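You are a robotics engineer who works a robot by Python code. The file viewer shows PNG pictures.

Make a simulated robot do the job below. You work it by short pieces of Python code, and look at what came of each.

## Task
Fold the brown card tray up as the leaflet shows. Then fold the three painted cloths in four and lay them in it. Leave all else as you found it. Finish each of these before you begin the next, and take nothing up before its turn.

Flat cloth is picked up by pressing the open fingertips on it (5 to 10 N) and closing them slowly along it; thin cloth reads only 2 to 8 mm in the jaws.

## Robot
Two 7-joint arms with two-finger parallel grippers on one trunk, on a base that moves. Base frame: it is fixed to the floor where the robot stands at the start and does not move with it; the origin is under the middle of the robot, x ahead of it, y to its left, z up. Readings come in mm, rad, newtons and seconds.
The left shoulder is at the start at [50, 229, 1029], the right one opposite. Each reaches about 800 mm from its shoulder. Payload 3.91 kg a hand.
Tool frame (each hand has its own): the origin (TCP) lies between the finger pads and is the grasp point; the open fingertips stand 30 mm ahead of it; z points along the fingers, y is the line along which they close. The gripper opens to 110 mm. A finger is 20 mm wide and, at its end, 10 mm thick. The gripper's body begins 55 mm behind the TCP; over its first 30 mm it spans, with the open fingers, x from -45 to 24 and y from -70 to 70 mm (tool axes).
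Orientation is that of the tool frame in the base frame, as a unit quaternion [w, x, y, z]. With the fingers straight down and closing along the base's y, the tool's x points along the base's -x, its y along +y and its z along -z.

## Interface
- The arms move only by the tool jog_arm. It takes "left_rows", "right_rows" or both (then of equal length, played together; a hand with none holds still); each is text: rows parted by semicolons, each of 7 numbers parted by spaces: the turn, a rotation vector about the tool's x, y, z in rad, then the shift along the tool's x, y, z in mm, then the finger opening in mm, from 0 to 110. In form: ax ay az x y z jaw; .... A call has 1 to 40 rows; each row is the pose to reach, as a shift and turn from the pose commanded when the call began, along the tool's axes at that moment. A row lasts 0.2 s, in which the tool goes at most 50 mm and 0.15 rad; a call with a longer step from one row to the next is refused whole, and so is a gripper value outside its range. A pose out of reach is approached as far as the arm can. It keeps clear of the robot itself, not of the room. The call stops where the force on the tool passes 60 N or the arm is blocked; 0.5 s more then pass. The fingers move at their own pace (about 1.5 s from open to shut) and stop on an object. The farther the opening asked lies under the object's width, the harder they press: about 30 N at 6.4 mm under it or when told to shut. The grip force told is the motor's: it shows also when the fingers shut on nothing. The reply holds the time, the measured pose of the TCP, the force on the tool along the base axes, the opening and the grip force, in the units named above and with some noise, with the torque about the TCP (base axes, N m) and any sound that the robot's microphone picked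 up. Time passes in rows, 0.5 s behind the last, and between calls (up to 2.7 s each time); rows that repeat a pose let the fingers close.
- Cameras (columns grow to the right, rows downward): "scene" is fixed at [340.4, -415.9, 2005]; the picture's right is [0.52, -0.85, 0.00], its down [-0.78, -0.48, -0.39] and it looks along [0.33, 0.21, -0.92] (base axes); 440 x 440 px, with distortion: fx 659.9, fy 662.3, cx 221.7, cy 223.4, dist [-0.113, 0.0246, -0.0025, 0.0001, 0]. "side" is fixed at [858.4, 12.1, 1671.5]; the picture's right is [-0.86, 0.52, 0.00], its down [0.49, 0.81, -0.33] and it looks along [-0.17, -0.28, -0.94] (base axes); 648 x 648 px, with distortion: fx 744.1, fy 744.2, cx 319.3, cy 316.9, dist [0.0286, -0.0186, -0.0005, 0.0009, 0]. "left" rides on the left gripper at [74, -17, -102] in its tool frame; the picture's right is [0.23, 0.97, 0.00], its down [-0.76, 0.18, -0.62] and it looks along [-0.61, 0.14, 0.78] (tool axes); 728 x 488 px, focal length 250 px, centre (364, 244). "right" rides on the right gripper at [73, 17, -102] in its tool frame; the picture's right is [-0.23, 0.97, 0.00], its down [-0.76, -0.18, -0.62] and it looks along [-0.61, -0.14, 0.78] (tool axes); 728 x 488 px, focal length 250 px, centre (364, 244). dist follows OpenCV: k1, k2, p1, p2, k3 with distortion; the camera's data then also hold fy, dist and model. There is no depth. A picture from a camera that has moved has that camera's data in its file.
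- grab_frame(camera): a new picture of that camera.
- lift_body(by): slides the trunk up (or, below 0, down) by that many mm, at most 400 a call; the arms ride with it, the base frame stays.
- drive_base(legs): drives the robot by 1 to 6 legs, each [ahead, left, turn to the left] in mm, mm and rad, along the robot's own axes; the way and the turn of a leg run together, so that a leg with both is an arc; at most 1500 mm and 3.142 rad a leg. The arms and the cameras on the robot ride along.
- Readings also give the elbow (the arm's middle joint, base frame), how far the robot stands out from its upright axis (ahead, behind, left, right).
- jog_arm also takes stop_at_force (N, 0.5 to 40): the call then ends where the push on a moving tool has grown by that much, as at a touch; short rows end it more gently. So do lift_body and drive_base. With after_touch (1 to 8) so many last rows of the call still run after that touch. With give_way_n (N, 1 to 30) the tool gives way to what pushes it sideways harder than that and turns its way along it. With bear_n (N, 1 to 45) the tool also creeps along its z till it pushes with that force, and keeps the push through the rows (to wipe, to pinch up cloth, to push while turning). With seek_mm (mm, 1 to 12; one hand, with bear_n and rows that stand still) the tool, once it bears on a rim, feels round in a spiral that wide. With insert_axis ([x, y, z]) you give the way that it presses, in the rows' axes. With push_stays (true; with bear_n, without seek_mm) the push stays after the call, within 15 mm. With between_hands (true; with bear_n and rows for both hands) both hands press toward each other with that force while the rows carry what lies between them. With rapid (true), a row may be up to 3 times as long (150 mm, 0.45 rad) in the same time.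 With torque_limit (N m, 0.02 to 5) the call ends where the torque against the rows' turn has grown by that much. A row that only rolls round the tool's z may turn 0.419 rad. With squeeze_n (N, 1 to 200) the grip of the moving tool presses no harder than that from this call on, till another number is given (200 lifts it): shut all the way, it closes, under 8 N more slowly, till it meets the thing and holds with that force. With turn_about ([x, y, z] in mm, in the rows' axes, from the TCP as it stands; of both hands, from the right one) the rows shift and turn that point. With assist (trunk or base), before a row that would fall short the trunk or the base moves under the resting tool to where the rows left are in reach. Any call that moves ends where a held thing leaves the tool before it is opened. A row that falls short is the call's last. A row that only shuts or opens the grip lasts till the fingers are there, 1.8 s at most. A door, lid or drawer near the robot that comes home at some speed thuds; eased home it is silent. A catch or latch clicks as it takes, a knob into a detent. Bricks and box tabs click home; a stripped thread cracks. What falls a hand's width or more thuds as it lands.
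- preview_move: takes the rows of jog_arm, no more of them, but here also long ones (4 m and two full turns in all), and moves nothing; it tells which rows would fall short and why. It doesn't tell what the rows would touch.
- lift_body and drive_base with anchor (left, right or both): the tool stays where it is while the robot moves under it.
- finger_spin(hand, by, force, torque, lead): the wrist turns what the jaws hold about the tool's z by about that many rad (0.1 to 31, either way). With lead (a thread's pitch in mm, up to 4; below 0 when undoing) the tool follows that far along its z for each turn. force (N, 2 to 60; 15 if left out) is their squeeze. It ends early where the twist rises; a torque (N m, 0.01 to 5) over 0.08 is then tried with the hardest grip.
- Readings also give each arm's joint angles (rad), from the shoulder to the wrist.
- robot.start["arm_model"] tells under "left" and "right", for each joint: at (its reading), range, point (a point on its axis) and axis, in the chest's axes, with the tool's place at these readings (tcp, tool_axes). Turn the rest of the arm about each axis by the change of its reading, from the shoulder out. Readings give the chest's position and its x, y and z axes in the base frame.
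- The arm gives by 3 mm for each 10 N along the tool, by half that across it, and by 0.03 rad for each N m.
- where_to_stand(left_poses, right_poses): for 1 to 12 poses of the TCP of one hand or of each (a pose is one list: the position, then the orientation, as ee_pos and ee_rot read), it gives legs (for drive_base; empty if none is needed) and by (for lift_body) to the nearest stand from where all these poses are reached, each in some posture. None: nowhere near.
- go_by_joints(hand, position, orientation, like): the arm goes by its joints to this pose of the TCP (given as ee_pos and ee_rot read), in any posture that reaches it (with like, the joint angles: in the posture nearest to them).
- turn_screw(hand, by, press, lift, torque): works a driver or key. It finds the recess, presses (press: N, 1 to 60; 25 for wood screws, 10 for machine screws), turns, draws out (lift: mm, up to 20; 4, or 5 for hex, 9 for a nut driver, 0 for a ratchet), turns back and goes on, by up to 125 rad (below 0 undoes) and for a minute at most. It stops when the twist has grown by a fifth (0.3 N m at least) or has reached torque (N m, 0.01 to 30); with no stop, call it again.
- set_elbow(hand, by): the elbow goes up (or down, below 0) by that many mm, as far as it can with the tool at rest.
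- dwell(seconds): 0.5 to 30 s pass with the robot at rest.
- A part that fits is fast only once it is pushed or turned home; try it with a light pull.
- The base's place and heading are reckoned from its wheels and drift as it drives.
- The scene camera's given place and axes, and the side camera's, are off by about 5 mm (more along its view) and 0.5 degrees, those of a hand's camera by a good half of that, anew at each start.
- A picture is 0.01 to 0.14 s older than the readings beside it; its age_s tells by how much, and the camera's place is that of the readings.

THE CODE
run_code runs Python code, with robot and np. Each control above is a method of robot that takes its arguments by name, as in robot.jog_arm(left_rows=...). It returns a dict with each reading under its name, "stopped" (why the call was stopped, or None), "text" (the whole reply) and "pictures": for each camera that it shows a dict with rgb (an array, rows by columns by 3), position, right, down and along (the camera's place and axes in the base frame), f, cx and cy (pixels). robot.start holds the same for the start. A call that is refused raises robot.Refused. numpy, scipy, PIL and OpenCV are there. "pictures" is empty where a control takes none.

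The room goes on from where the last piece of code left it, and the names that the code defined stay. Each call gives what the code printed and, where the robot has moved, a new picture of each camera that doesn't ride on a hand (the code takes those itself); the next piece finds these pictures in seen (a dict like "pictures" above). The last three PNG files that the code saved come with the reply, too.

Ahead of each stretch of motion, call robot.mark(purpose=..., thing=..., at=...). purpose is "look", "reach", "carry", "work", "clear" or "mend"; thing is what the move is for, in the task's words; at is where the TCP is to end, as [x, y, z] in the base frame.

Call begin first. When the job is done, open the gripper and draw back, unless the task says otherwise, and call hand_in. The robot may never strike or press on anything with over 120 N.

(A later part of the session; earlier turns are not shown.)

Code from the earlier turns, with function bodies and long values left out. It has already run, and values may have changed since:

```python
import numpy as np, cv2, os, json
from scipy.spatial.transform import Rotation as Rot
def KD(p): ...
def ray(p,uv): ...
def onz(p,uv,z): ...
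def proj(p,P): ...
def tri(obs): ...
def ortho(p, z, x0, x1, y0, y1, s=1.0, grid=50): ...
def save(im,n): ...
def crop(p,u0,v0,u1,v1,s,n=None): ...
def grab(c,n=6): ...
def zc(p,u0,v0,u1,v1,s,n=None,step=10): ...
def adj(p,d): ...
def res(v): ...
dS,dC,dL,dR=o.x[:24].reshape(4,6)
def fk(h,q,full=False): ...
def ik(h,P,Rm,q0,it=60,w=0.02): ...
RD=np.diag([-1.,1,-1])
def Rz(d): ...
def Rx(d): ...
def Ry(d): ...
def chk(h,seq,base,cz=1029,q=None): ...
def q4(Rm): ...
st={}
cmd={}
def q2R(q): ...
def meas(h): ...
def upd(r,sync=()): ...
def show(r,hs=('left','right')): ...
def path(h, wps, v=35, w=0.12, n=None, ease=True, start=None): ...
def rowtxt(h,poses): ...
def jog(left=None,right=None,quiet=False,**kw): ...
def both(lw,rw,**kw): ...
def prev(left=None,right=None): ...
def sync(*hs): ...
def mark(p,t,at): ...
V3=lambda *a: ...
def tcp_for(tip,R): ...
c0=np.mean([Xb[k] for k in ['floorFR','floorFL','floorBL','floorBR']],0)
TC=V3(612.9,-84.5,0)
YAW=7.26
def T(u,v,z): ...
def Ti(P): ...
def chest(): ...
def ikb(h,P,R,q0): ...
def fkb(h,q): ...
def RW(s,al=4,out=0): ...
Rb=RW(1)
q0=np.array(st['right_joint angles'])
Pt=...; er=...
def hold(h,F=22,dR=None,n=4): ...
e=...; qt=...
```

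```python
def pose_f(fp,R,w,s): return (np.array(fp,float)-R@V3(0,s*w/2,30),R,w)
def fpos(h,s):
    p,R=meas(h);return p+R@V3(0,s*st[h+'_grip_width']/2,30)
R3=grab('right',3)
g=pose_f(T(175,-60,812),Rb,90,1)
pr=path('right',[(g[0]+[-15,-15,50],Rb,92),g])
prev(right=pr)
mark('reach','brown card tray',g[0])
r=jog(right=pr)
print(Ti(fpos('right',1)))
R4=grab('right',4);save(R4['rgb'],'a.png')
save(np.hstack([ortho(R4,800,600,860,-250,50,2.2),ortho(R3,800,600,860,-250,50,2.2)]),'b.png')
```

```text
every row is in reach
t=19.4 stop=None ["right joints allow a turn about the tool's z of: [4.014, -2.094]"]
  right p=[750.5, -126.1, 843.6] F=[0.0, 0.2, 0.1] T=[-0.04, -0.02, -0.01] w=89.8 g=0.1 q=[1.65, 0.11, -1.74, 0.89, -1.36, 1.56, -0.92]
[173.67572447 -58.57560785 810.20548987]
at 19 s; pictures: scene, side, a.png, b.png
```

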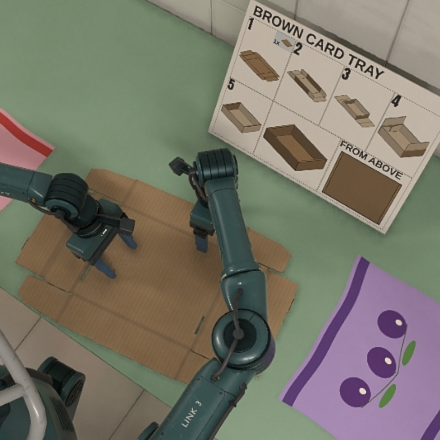

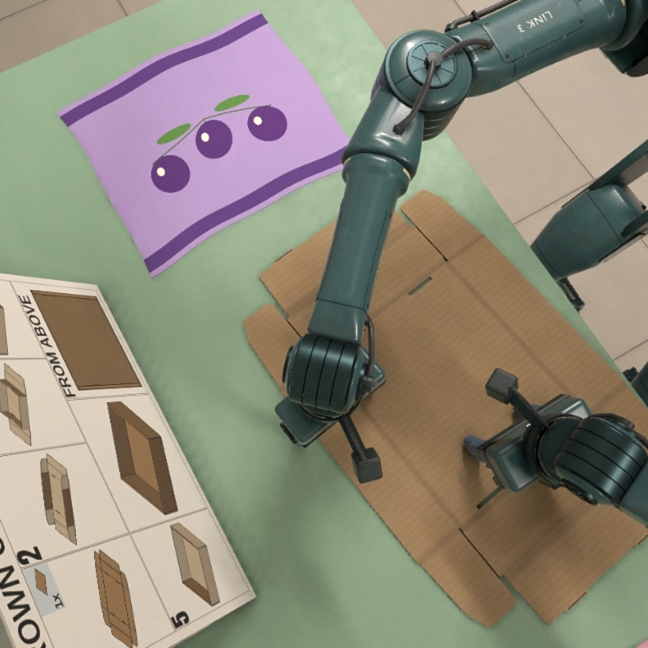

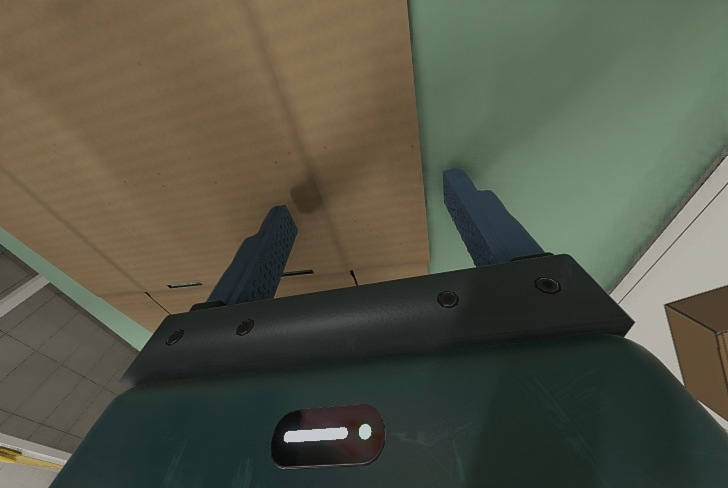

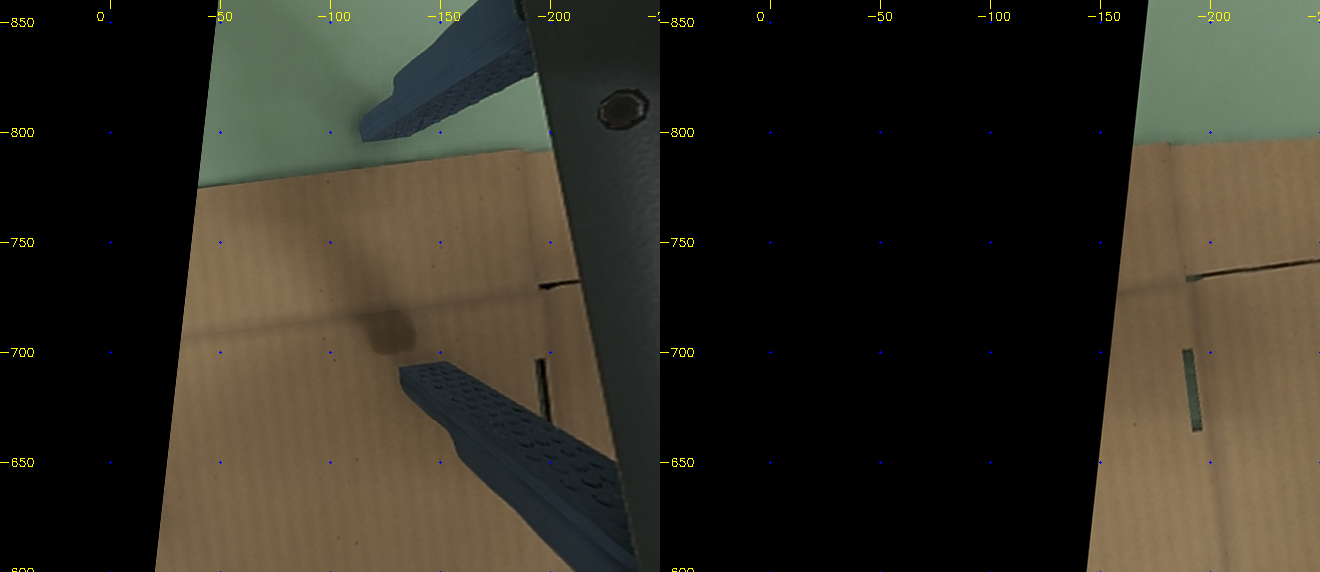

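```python
def line(h,d,n,jaw=None):
    p,R,j=cmd[h];return [(p+np.array(d,float)*(i+1)/n,R,j if jaw is None else jaw) for i in range(n)]
print(Rot.from_matrix(meas('right')[1]@Rb.T).as_rotvec())
d=Rz(YAW)@V3(-3,0,-18)
mark('reach','brown card tray',cmd['right'][0]+d*0.7)
r=jog(right=line('right',d,10),stop_at_force=2)
print(Ti(fpos('right',1)))
R5=grab('right',4);zc(R5,380,120,540,260,6,'a.png')
```

```text
[ 0.0024597   0.00826253 -0.0008477 ]
t=21.1 stop=stopped in row 6 (right hand): the force on the tool changed by as much as was asked; the commanded pose now lies on the row's line, as far along as the tool got ["right joints allow a turn about the tool's z of: [4.014, -2.094]", "stopped in row 6 (right hand): the force on the tool changed by as much as was asked; the commanded pose now lies on the row's line, as far along as the tool got"]
  right p=[749.6, -126.5, 837.1] F=[0.5, -0.6, 0.9] T=[0.01, -0.05, -0.05] w=89.9 g=0.3 q=[1.64, 0.12, -1.74, 0.91, -1.36, 1.54, -0.92]
[172.87434973 -58.9224567  803.8190228 ]
at 21 s; pictures: scene, side, a.png
```

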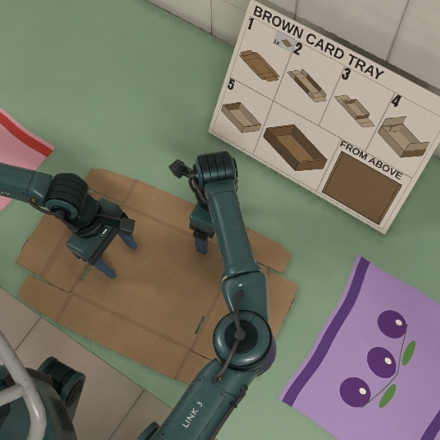

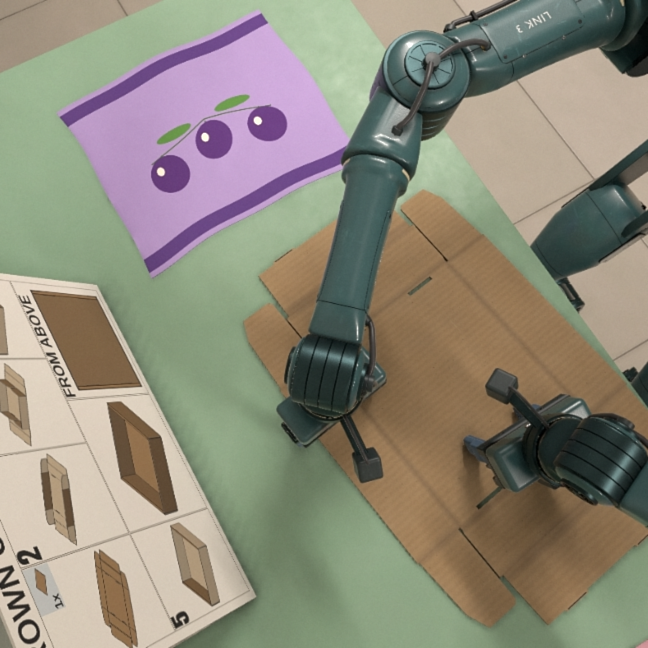

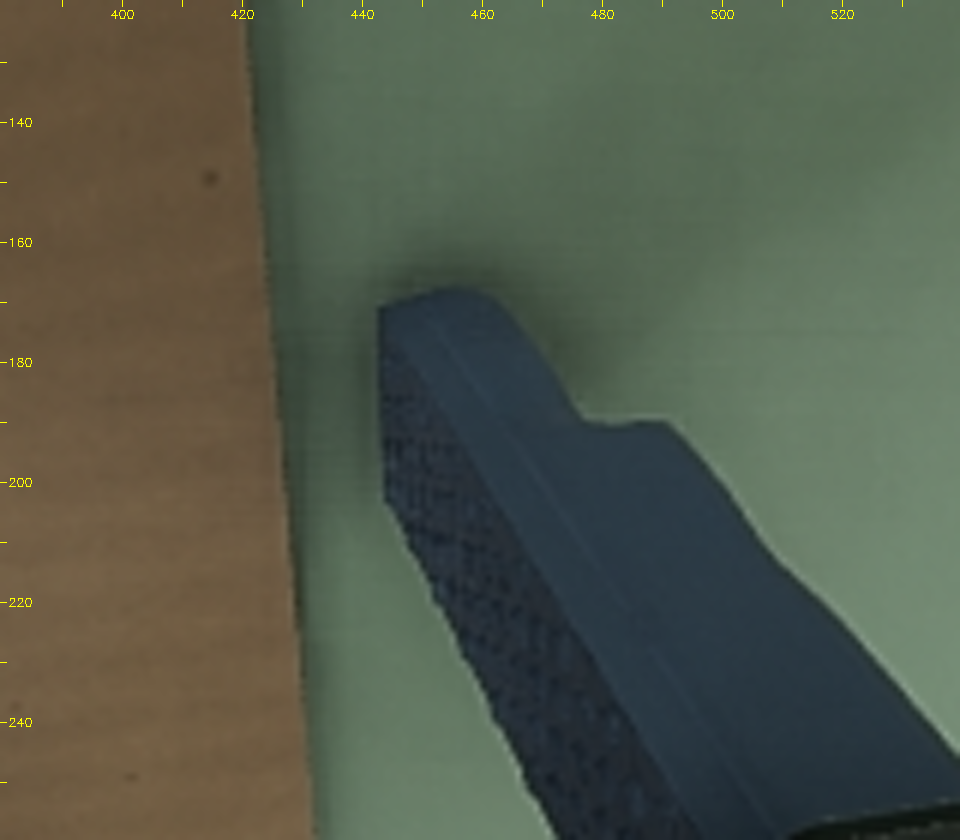

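```python
d=Rz(YAW)@V3(-15,0,0)
mark('work','brown card tray',cmd['right'][0]+d*0.65)
r=jog(right=line('right',d,8),stop_at_force=4)
print(Ti(fpos('right',1)));show(r,('left',))
R5=grab('right',4);zc(R5,380,120,540,260,6,'a.png')
```

```text
t=23.2 stop=stopped in row 8 (right hand): the force on the tool changed by as much as was asked; the commanded pose now lies on the row's line, as far along as the tool got ["right joints allow a turn about the tool's z of: [4.014, -2.094]", "stopped in row 8 (right hand): the force on the tool changed by as much as was asked; the commanded pose now lies on the row's line, as far along as the tool got"]
  right p=[739.1, -127.5, 837.0] F=[0.1, 0.2, -0.2] T=[-0.03, 0.02, -0.01] w=89.8 g=0.1 q=[1.65, 0.15, -1.74, 0.99, -1.36, 1.54, -0.87]
[162.18824066 -58.58145762 803.60291445]
t=23.2 stop=stopped in row 8 (right hand): the force on the tool changed by as much as was asked; the commanded pose now lies on the row's line, as far along as the tool got ["right joints allow a turn about the tool's z of: [4.014, -2.094]", "stopped in row 8 (right hand): the force on the tool changed by as much as was asked; the commanded pose now lies on the row's line, as far along as the tool got"]
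  left p=[598.2, -1.3, 831.7] F=[1.9, 0.6, 21.9] T=[-0.02, 0.09, -0.05] w=60.2 g=0.1 q=[1.67, 0.7, -1.75, 1.92, -1.4, 1.1, -0.4]
at 23 s; pictures: scene, side, a.png
```

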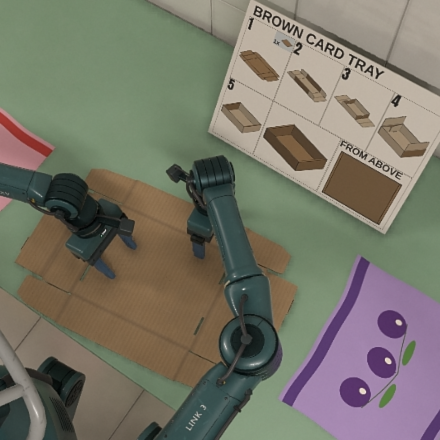

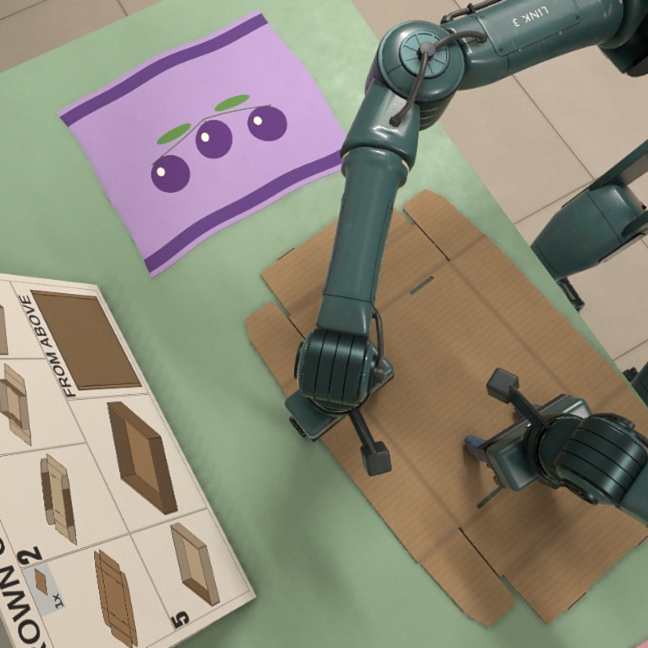

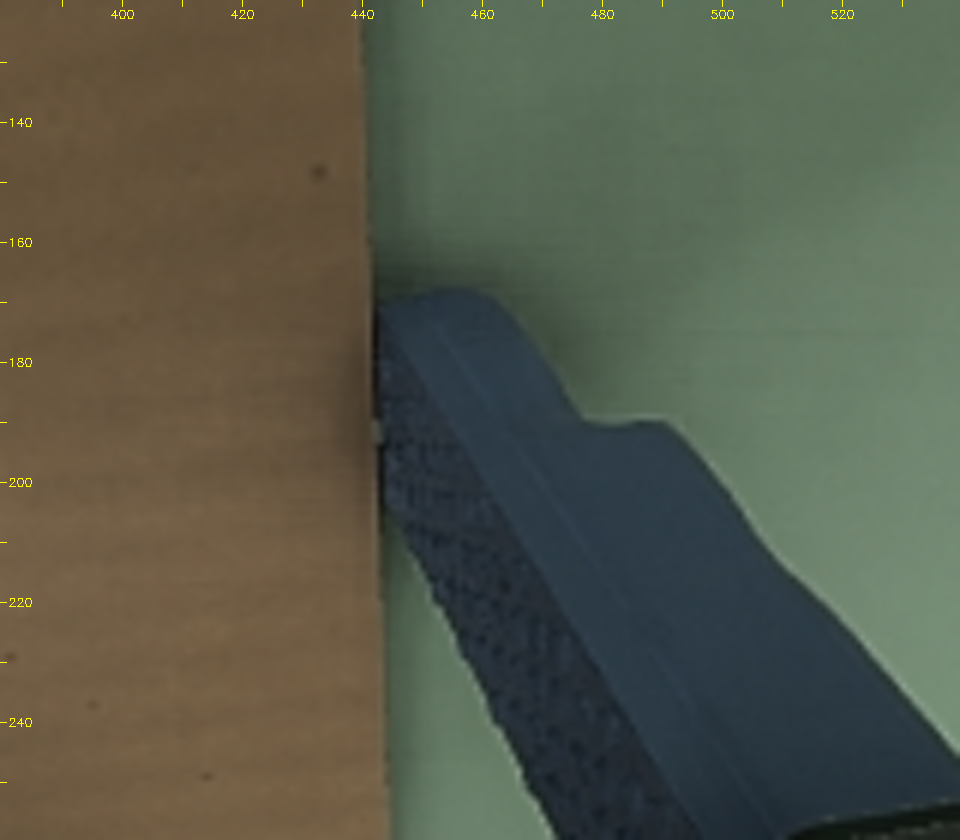

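```python
f0=Ti(fpos('right',1));Rc=meas('right')[1];sync('right')
hu=f0[0]-0.5-61;hz=f0[2]
def arcp(th,rad,hu,hz,v,s,R,w):
    t=np.radians(th);return pose_f(T(hu+s*rad*np.cos(t),v,hz+rad*np.sin(t)),R,w,s)
seq=[(0,59.5),(0,58.5),(3,58.3),(7,58),(12,57.8),(18,57.6),(24,57.4),(30,57.2),(35,57)]
pr=[arcp(th,rad,hu,hz,f0[1],1,Rc,90) for th,rad in seq]
mark('work','brown card tray',pr[-1][0])
r=jog(right=pr)
print(Ti(fpos('right',1)));show(r,('left',))
R5=grab('right',4);zc(R5,380,120,540,260,6,'a.png');save(R5['rgb'],'b.png');save(grab('left',2)['rgb'],'c.png')
```

```text
t=25.9 stop=None ["right joints allow a turn about the tool's z of: [3.84, -2.094]"]
  right p=[725.1, -129.5, 869.3] F=[0.0, 0.1, 0.1] T=[-0.02, 0.01, 0.0] w=89.8 g=0.0 q=[1.7, 0.2, -1.72, 1.09, -1.34, 1.58, -0.82]
[148.04773573 -58.79621397 835.90291445]
t=25.9 stop=None ["right joints allow a turn about the tool's z of: [3.84, -2.094]"]
  left p=[597.5, -1.3, 831.7] F=[0.0, 1.0, 22.4] T=[0.01, 0.07, -0.19] w=60.2 g=0.0 q=[1.67, 0.7, -1.75, 1.92, -1.4, 1.1, -0.41]
at 26 s; pictures: scene, side, a.png, b.png, c.png
```

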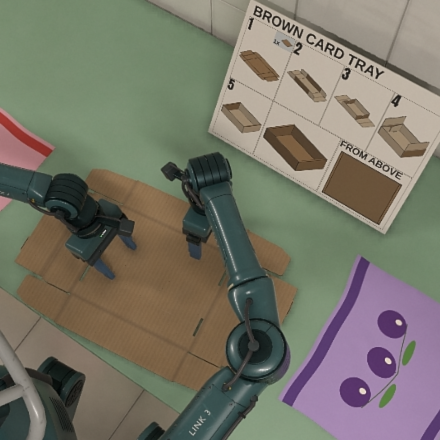

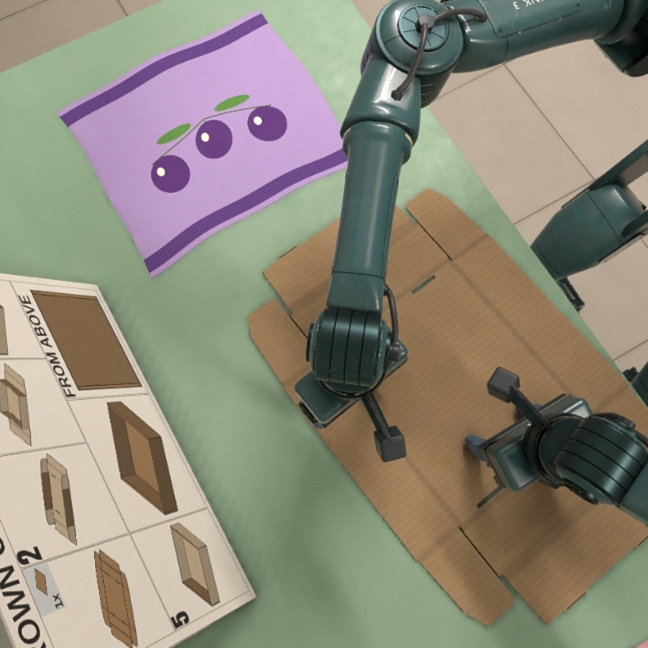

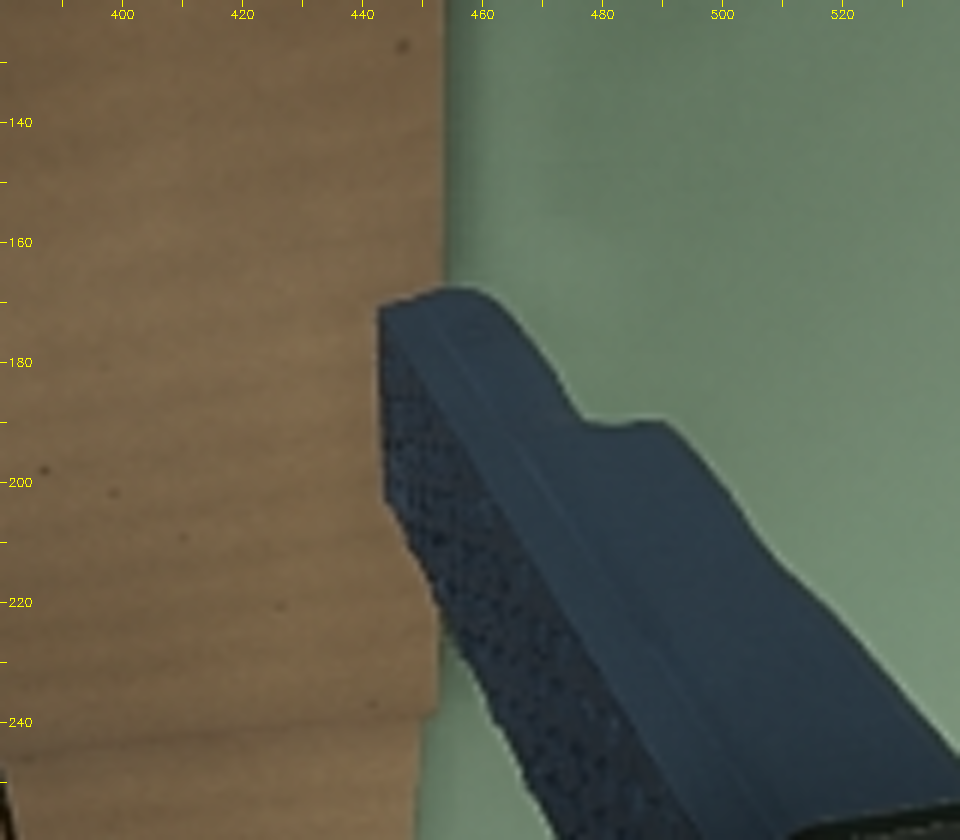

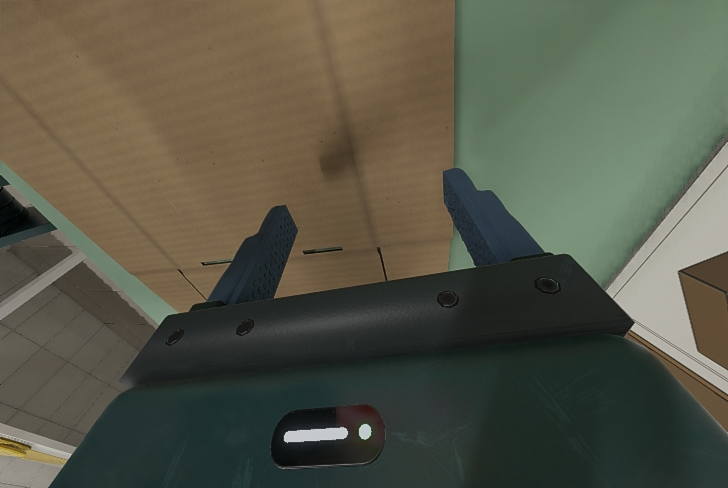

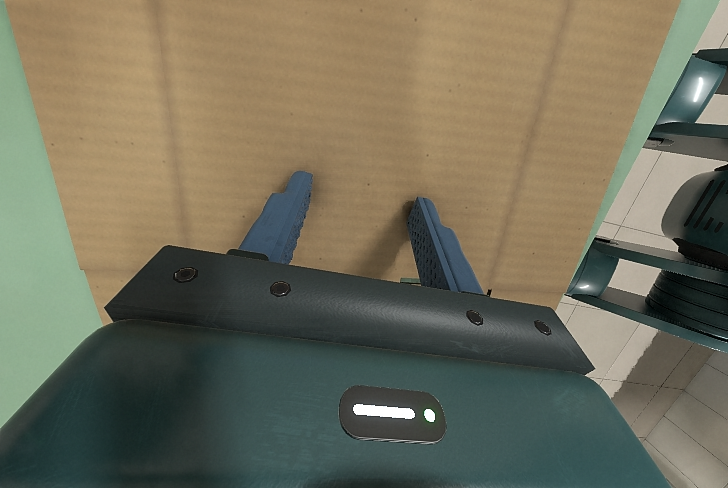

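```python
# outline of the flat blank in its own frame (u,v), for fitting
def fitpose(obs):
    A=np.array([a for a,b in obs],float);B=np.array([b[:2] for a,b in obs],float)
    a=A-A.mean(0);b=B-B.mean(0)
    th=np.arctan2((a[:,0]*b[:,1]-a[:,1]*b[:,0]).sum(),(a*b).sum());Rm=Rz(np.degrees(th))[:2,:2]
    c=B.mean(0)-Rm@A.mean(0);sc=np.sqrt((b*b).sum()/(a*a).sum())
    return c,np.degrees(th),sc,np.abs(A@Rm.T+c-B).max()
def tortho(p,z,u0,u1,v0,v1,s=2.0,draw=True):
    us=np.arange(u1,u0,-1/s);vs=np.arange(v1,v0,-1/s);Vv,U=np.meshgrid(vs,us)
    P=TC+np.stack([U.ravel(),Vv.ravel(),np.full(U.size,z)],1)@Rz(YAW).T
    uv=proj(p,P).reshape(U.shape+(2,)).astype(np.float32)
    im=cv2.remap(p['rgb'],uv[...,0],uv[...,1],cv2.INTER_CUBIC).copy()
    px=lambda u,v:(int(round((v1-v)*s)),int(round((u1-u)*s)))
    for u in range(int(np.ceil(u0/50)*50),int(u1),50): cv2.putText(im,'-%d'%u if u>=0 else '- %d'%u,(0,px(u,0)[1]+4),0,0.4,(255,255,0),1)
    for v in range(int(np.ceil(v0/50)*50),int(v1),50): cv2.line(im,(px(0,v)[0],0),(px(0,v)[0],6),(255,255,0),1);cv2.putText(im,str(v),(px(0,v)[0]-12,18),0,0.4,(255,255,0),1)
    if draw:
        for a in(-1,1):
            for b in(-1,1):
                for u,v in[(103.8,126.7),(164.6,126.2),(54.3,122.4),(96.2,260),(147.3,223)]: cv2.circle(im,px(a*u,b*v),2,(255,0,0),-1)
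    return im
# track the blank by image alignment with the start picture
TC0=c0*[1,1,0];YAW0=-1.0
def gray(im): return cv2.GaussianBlur(im[...,0].astype(np.float32)-im[...,1].astype(np.float32),(0,0),1)
def ref(p):
    global TC,YAW
    a,b=TC,YAW;TC,YAW=TC0,YAW0;im=tortho(p,800,-200,200,-290,290,2,False);TC,YAW=a,b;return im
S3,C3=grab('side',4),grab('scene',4)
TC=V3(610.3,-83.6,0);YAW=5.3
save(tortho(adj(S3,dS),800,-190,190,-290,290,2.2),'a.png');save(tortho(adj(C3,dC),800,-190,190,-290,290,2.2),'b.png')
save(tortho(R5,805.5,-50,190,-220,60,3),'c.png')
```

```text
at 26 s; pictures: a.png, b.png, c.png
```

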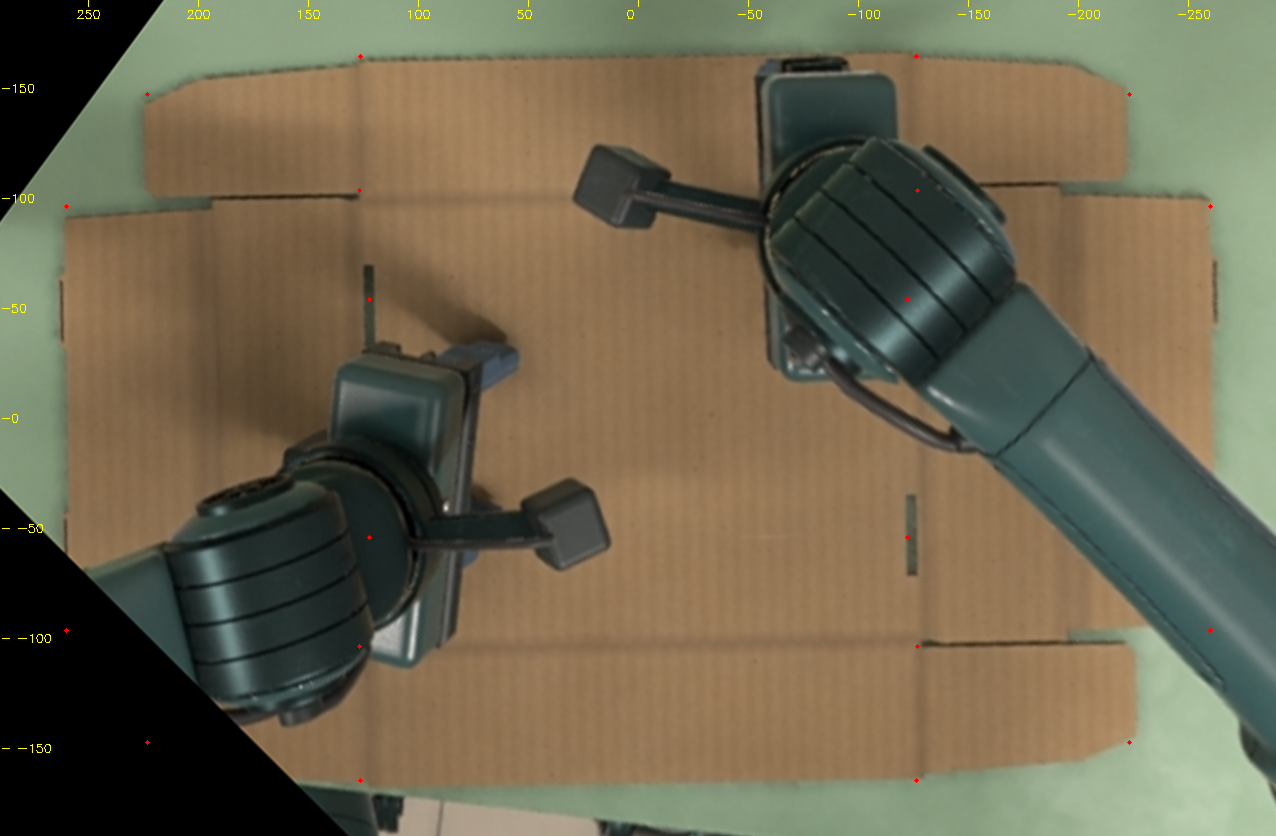

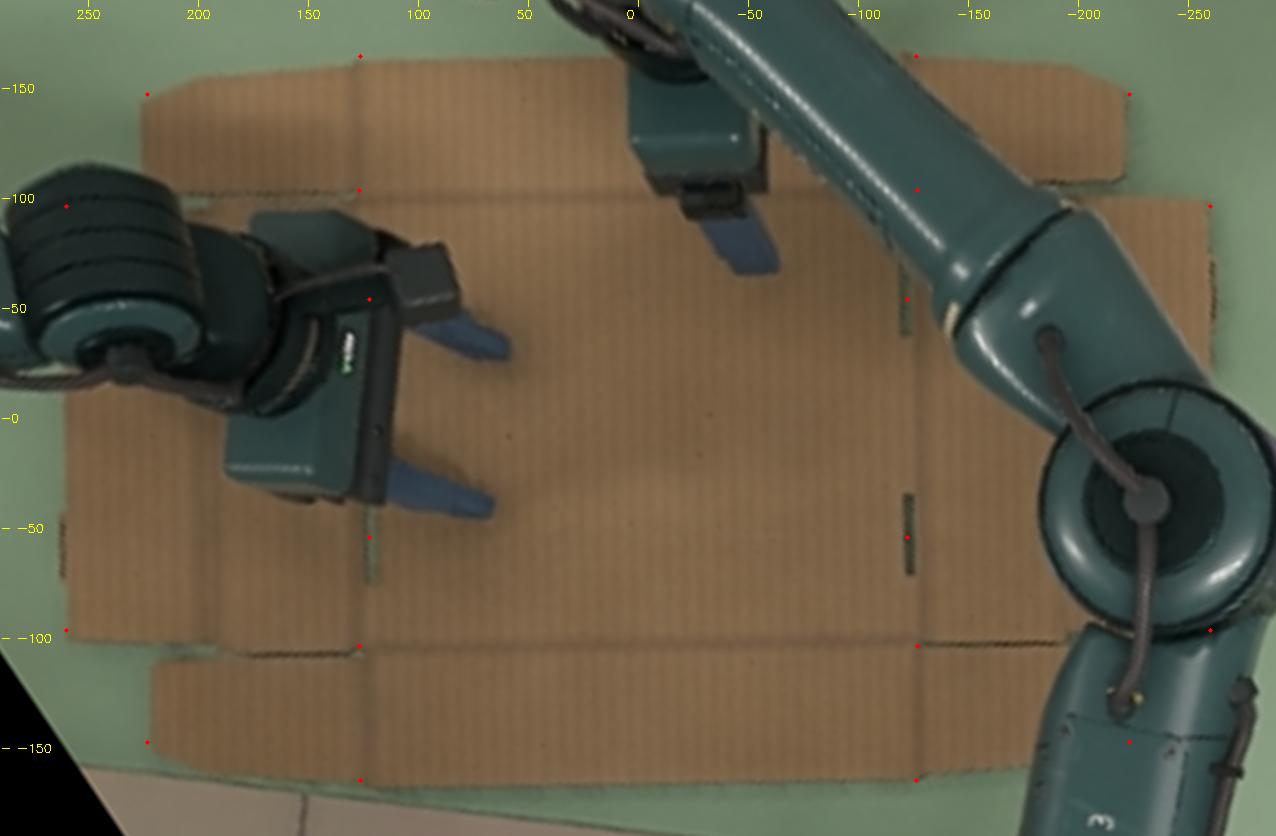

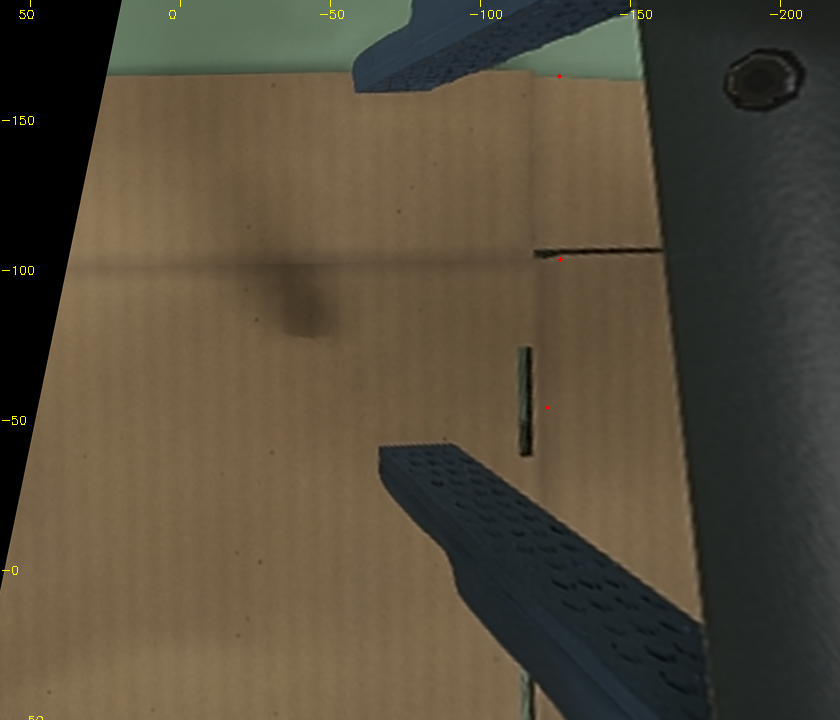

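```python
TC=V3(610.0,-83.5,0);YAW=6.2
mark('work','brown card tray',meas('left')[0])
r=hold('left',30,None,3)
Rb=RW(1,2.6)
g=pose_f(T(172,5,802.3),Rb,110,1)
pr=path('right',[pose_f(T(172,-10,820),Rb,110,1),pose_f(T(172,5,807),Rb,110,1)],v=25)+[g]
mark('mend','brown card tray',g[0])
r=jog(right=pr);print(Ti(fpos('right',1)),Rot.from_matrix(meas('right')[1]@Rb.T).as_rotvec())
R5=grab('right',4);zc(R5,380,120,540,260,6,'a.png');save(R5['rgb'],'b.png')
```

```text
t=26.7 stop=None ["left joints allow a turn about the tool's z of: [2.618, -3.84]"]
  left p=[597.5, -1.2, 831.6] F=[-1.3, 1.1, 30.8] T=[0.01, 0.17, -0.16] w=60.2 g=0.1 q=[1.66, 0.7, -1.75, 1.92, -1.4, 1.1, -0.41]
t=28.2 stop=None ["right joints allow a turn about the tool's z of: [3.84, -2.094]"]
  right p=[726.8, -66.3, 835.6] F=[-0.6, 0.0, 1.1] T=[-0.02, -0.04, -0.02] w=109.2 g=0.0 q=[1.64, 0.02, -1.73, 0.94, -1.39, 1.51, -0.77]
[171.30157732   4.79503245 803.39319361] [ 0.00417577 -0.00405217  0.00356602]
at 28 s; pictures: scene, side, a.png, b.png
```

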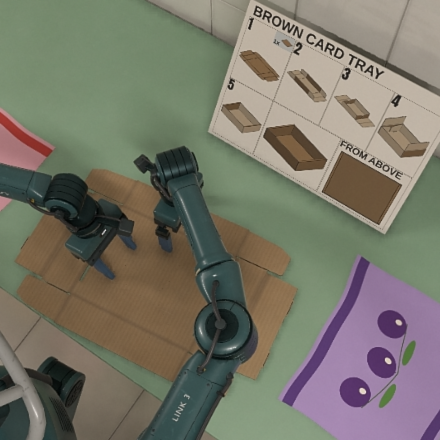

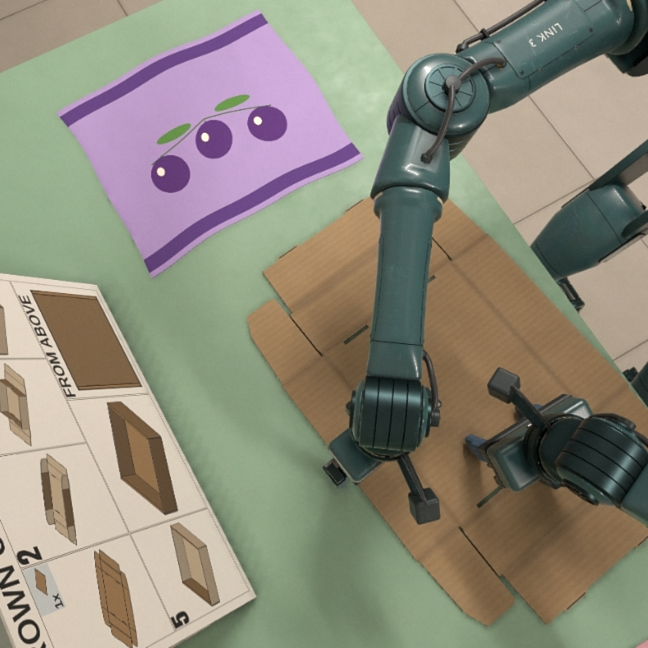

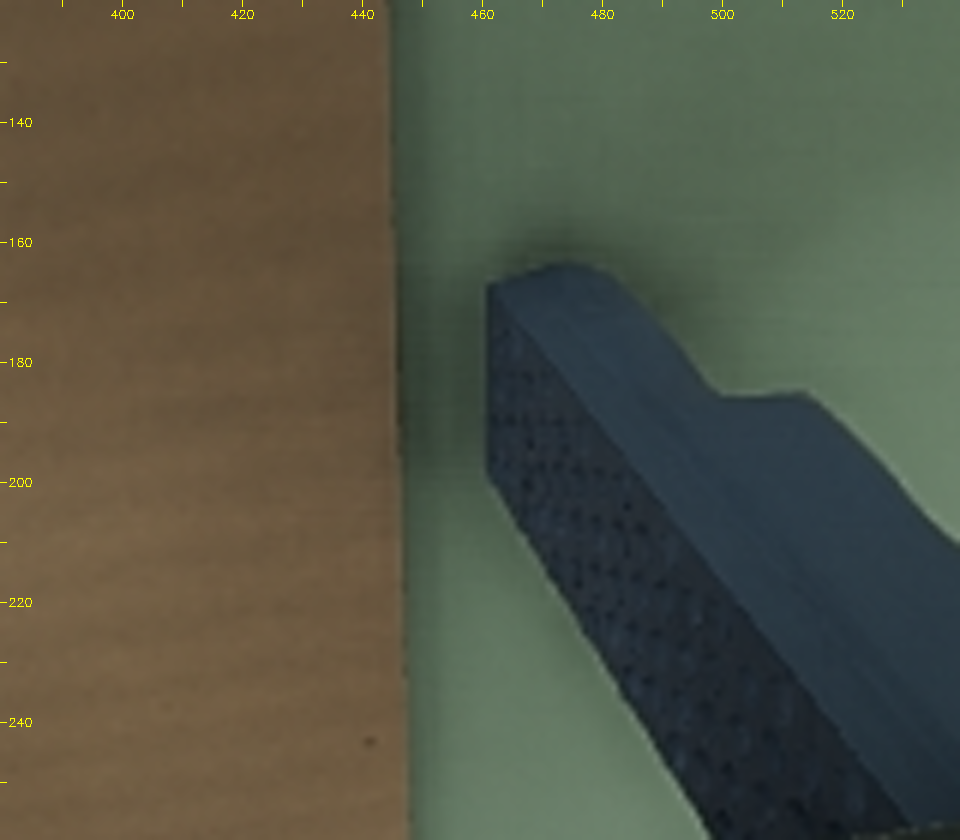

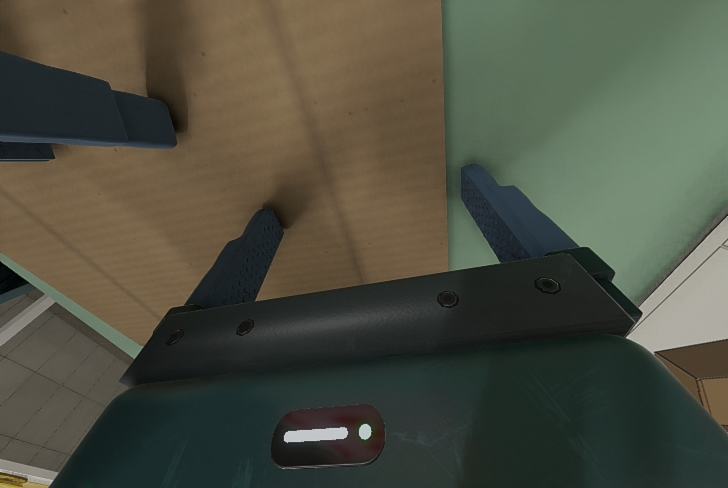

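```python
pr=[pose_f(T(u,5,801.3),Rb,110,1) for u in (168,164,161,159,157.5)]
mark('work','brown card tray',pr[-1][0])
r=jog(right=pr);print(Ti(fpos('right',1)),Rot.from_matrix(meas('right')[1]@Rb.T).as_rotvec());show(r,('left',))
R5=grab('right',4);zc(R5,380,120,540,260,6,'a.png')
```

```text
! right off by [ 4.  -0.8  0.8]
t=29.5 stop=None ["right joints allow a turn about the tool's z of: [4.014, -2.269]"]
  right p=[716.8, -68.1, 834.6] F=[10.9, 2.0, 1.3] T=[0.02, -0.4, 0.01] w=110.0 g=2.2 q=[1.65, 0.06, -1.74, 1.04, -1.4, 1.49, -0.71]
[162.06305109   3.86819216 803.22021514] [ 0.00633248 -0.0195416  -0.00076056]
t=29.5 stop=None ["right joints allow a turn about the tool's z of: [4.014, -2.269]"]
  left p=[597.0, -1.0, 831.7] F=[-3.2, 1.7, 31.5] T=[0.0, 0.16, -0.17] w=60.2 g=0.1 q=[1.67, 0.7, -1.75, 1.92, -1.4, 1.1, -0.41]
at 30 s; pictures: scene, side, a.png
```

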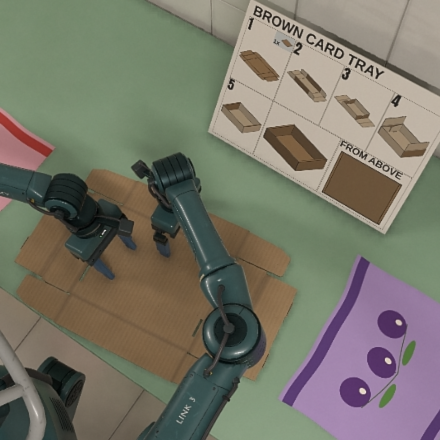

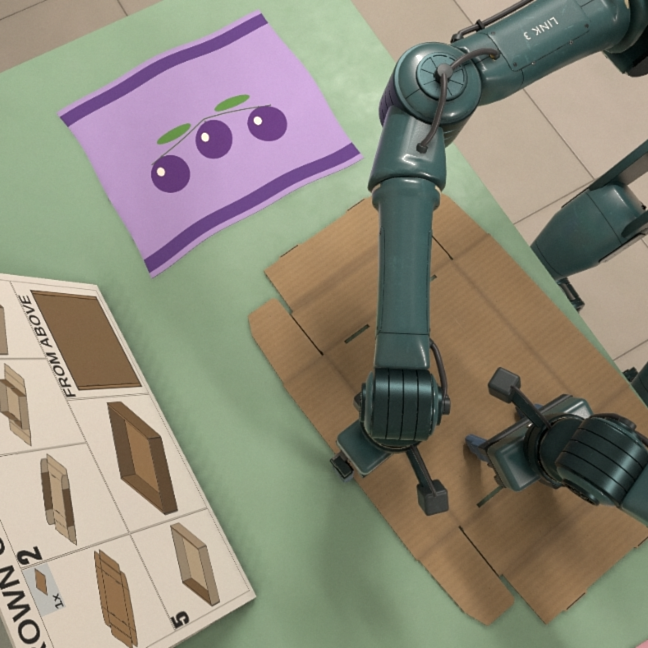

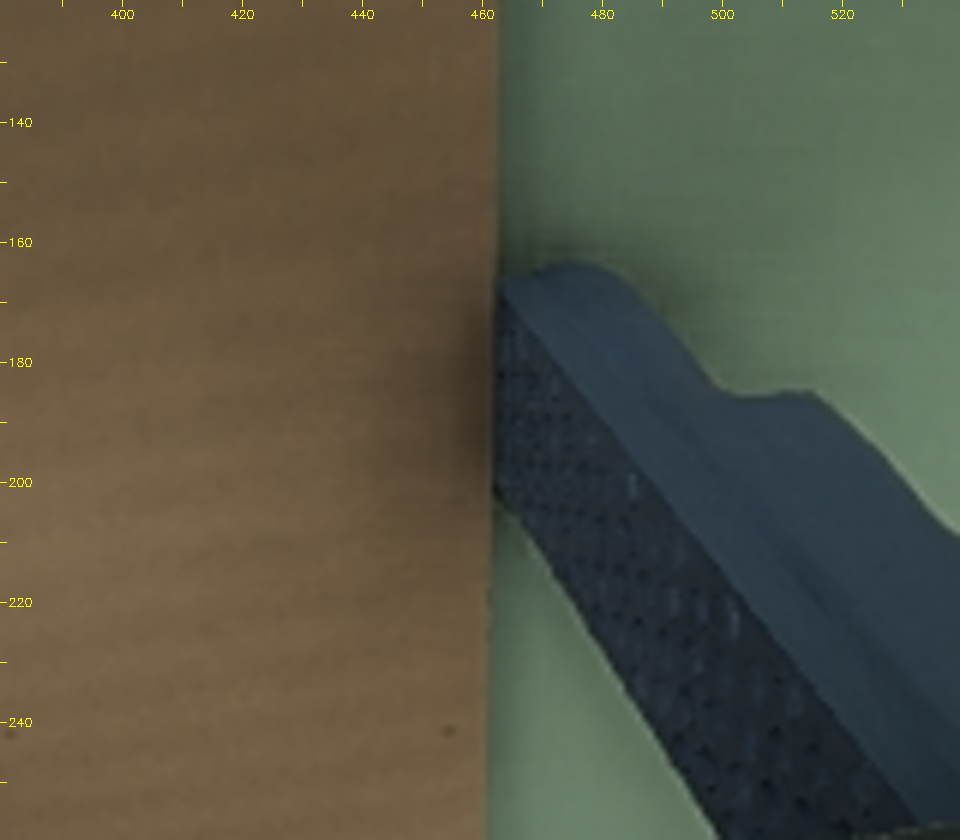

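```python
hu=101.2;hz=802.0
def arc2(th,dl,hu,hz,v,s,R,w,rad=61):
    t=np.radians(th);return pose_f(T(hu+s*(rad-dl)*np.cos(t),v,hz+(rad-dl)*np.sin(t)),R,w,s)
pr=[arc2(th,4.8,hu,hz,5,1,Rb,110) for th in (3,7,12)]
mark('work','brown card tray',pr[-1][0])
r=jog(right=pr);print(Ti(fpos('right',1)),Rot.from_matrix(meas('right')[1]@Rb.T).as_rotvec());show(r,('left',))
R5=grab('right',4);zc(R5,380,120,540,260,6,'a.png');save(R5['rgb'],'b.png');save(grab('left',2)['rgb'],'c.png')
```

```text
! right off by [ 3.7 -1.3 -1.5]
t=30.4 stop=None ["right joints allow a turn about the tool's z of: [4.014, -2.269]"]
  right p=[715.1, -68.7, 844.6] F=[11.8, 1.1, -2.1] T=[0.02, -0.24, -0.07] w=110.0 g=2.1 q=[1.66, 0.06, -1.73, 1.05, -1.39, 1.51, -0.7]
[160.17234805   3.41939684 812.98654934] [ 0.00469107 -0.01538194 -0.0007337 ]
t=30.4 stop=None ["right joints allow a turn about the tool's z of: [4.014, -2.269]"]
  left p=[596.5, -0.9, 831.5] F=[-4.8, 1.9, 31.6] T=[0.01, 0.14, -0.27] w=60.2 g=0.0 q=[1.67, 0.7, -1.75, 1.92, -1.4, 1.1, -0.41]
at 30 s; pictures: scene, side, a.png, b.png, c.png
```

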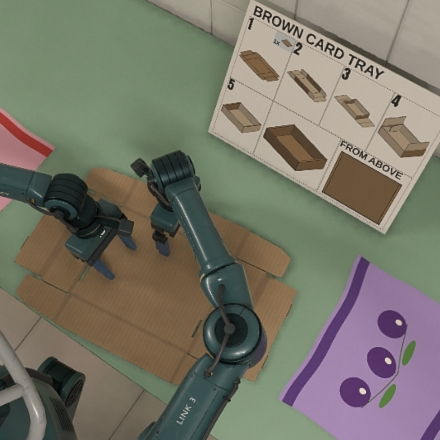

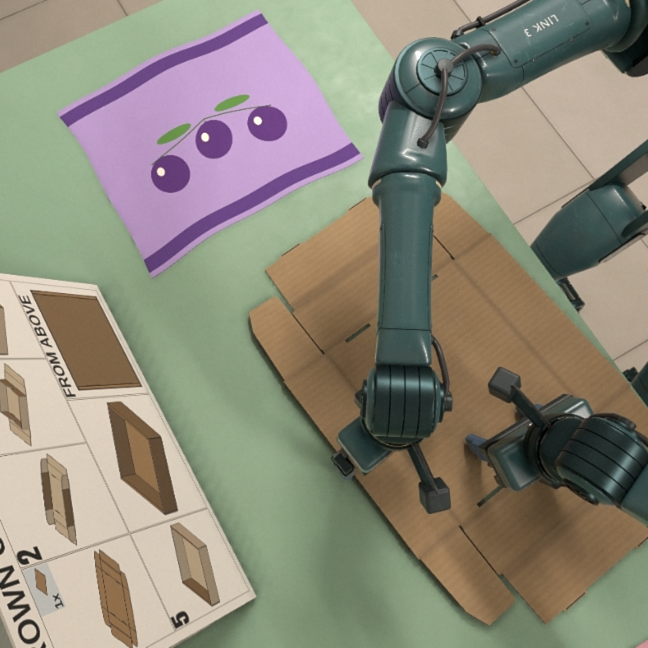

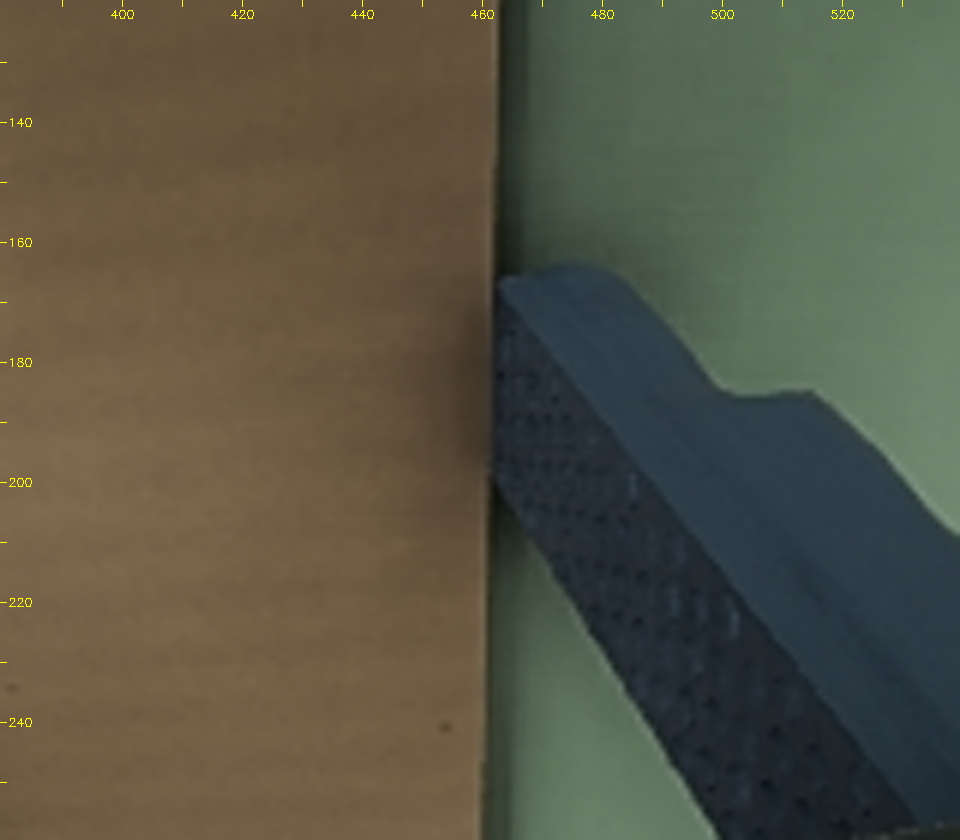

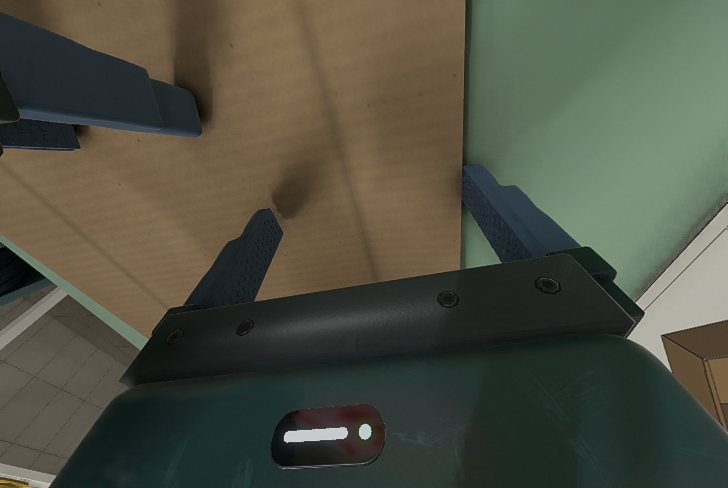

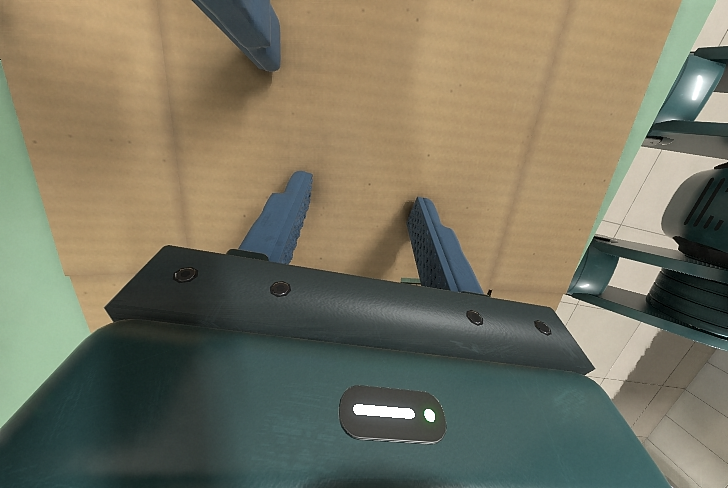

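```python
def tang(h,s,th):
    F=Rz(-YAW)@np.array(st[h+'_ft_force']);t=np.radians(th)
    return 'radial %.1f tangential %.1f'%(s*F[0]*np.cos(t)+F[2]*np.sin(t),-s*F[0]*np.sin(t)+F[2]*np.cos(t))
pr=[arc2(th,dl,hu-0.5,hz+0.5,5,1,Rb,110) for th,dl in ((17,5),(24,5),(31,5),(38,5),(44,5))]
mark('work','brown card tray',pr[-1][0])
r=jog(right=pr);f=Ti(fpos('right',1));th=np.degrees(np.arctan2(f[2]-803.5,f[0]-100.5));print(f,th,np.hypot(f[2]-803.5,f[0]-100.5),tang('right',1,th));show(r,('left',))
R5=grab('right',4);zc(R5,380,120,540,260,6,'a.png');save(R5['rgb'],'b.png');save(grab('left',2)['rgb'],'c.png')
```

```text
t=32.0 stop=None ["right joints allow a turn about the tool's z of: [4.014, -2.269]"]
  right p=[696.3, -70.1, 873.4] F=[0.0, 0.0, 0.0] T=[-0.02, 0.01, -0.01] w=109.3 g=0.1 q=[1.72, 0.1, -1.7, 1.15, -1.36, 1.55, -0.65]
[140.5715839    4.26985459 841.11144789] 43.186112035752934 54.957736935210434 radial 0.0 tangential 0.0
t=32.0 stop=None ["right joints allow a turn about the tool's z of: [4.014, -2.269]"]
  left p=[596.1, -1.1, 831.5] F=[-3.6, 1.8, 28.8] T=[0.03, 0.11, -0.37] w=60.2 g=0.0 q=[1.67, 0.7, -1.75, 1.92, -1.39, 1.1, -0.42]
at 32 s; pictures: scene, side, a.png, b.png, c.png
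```

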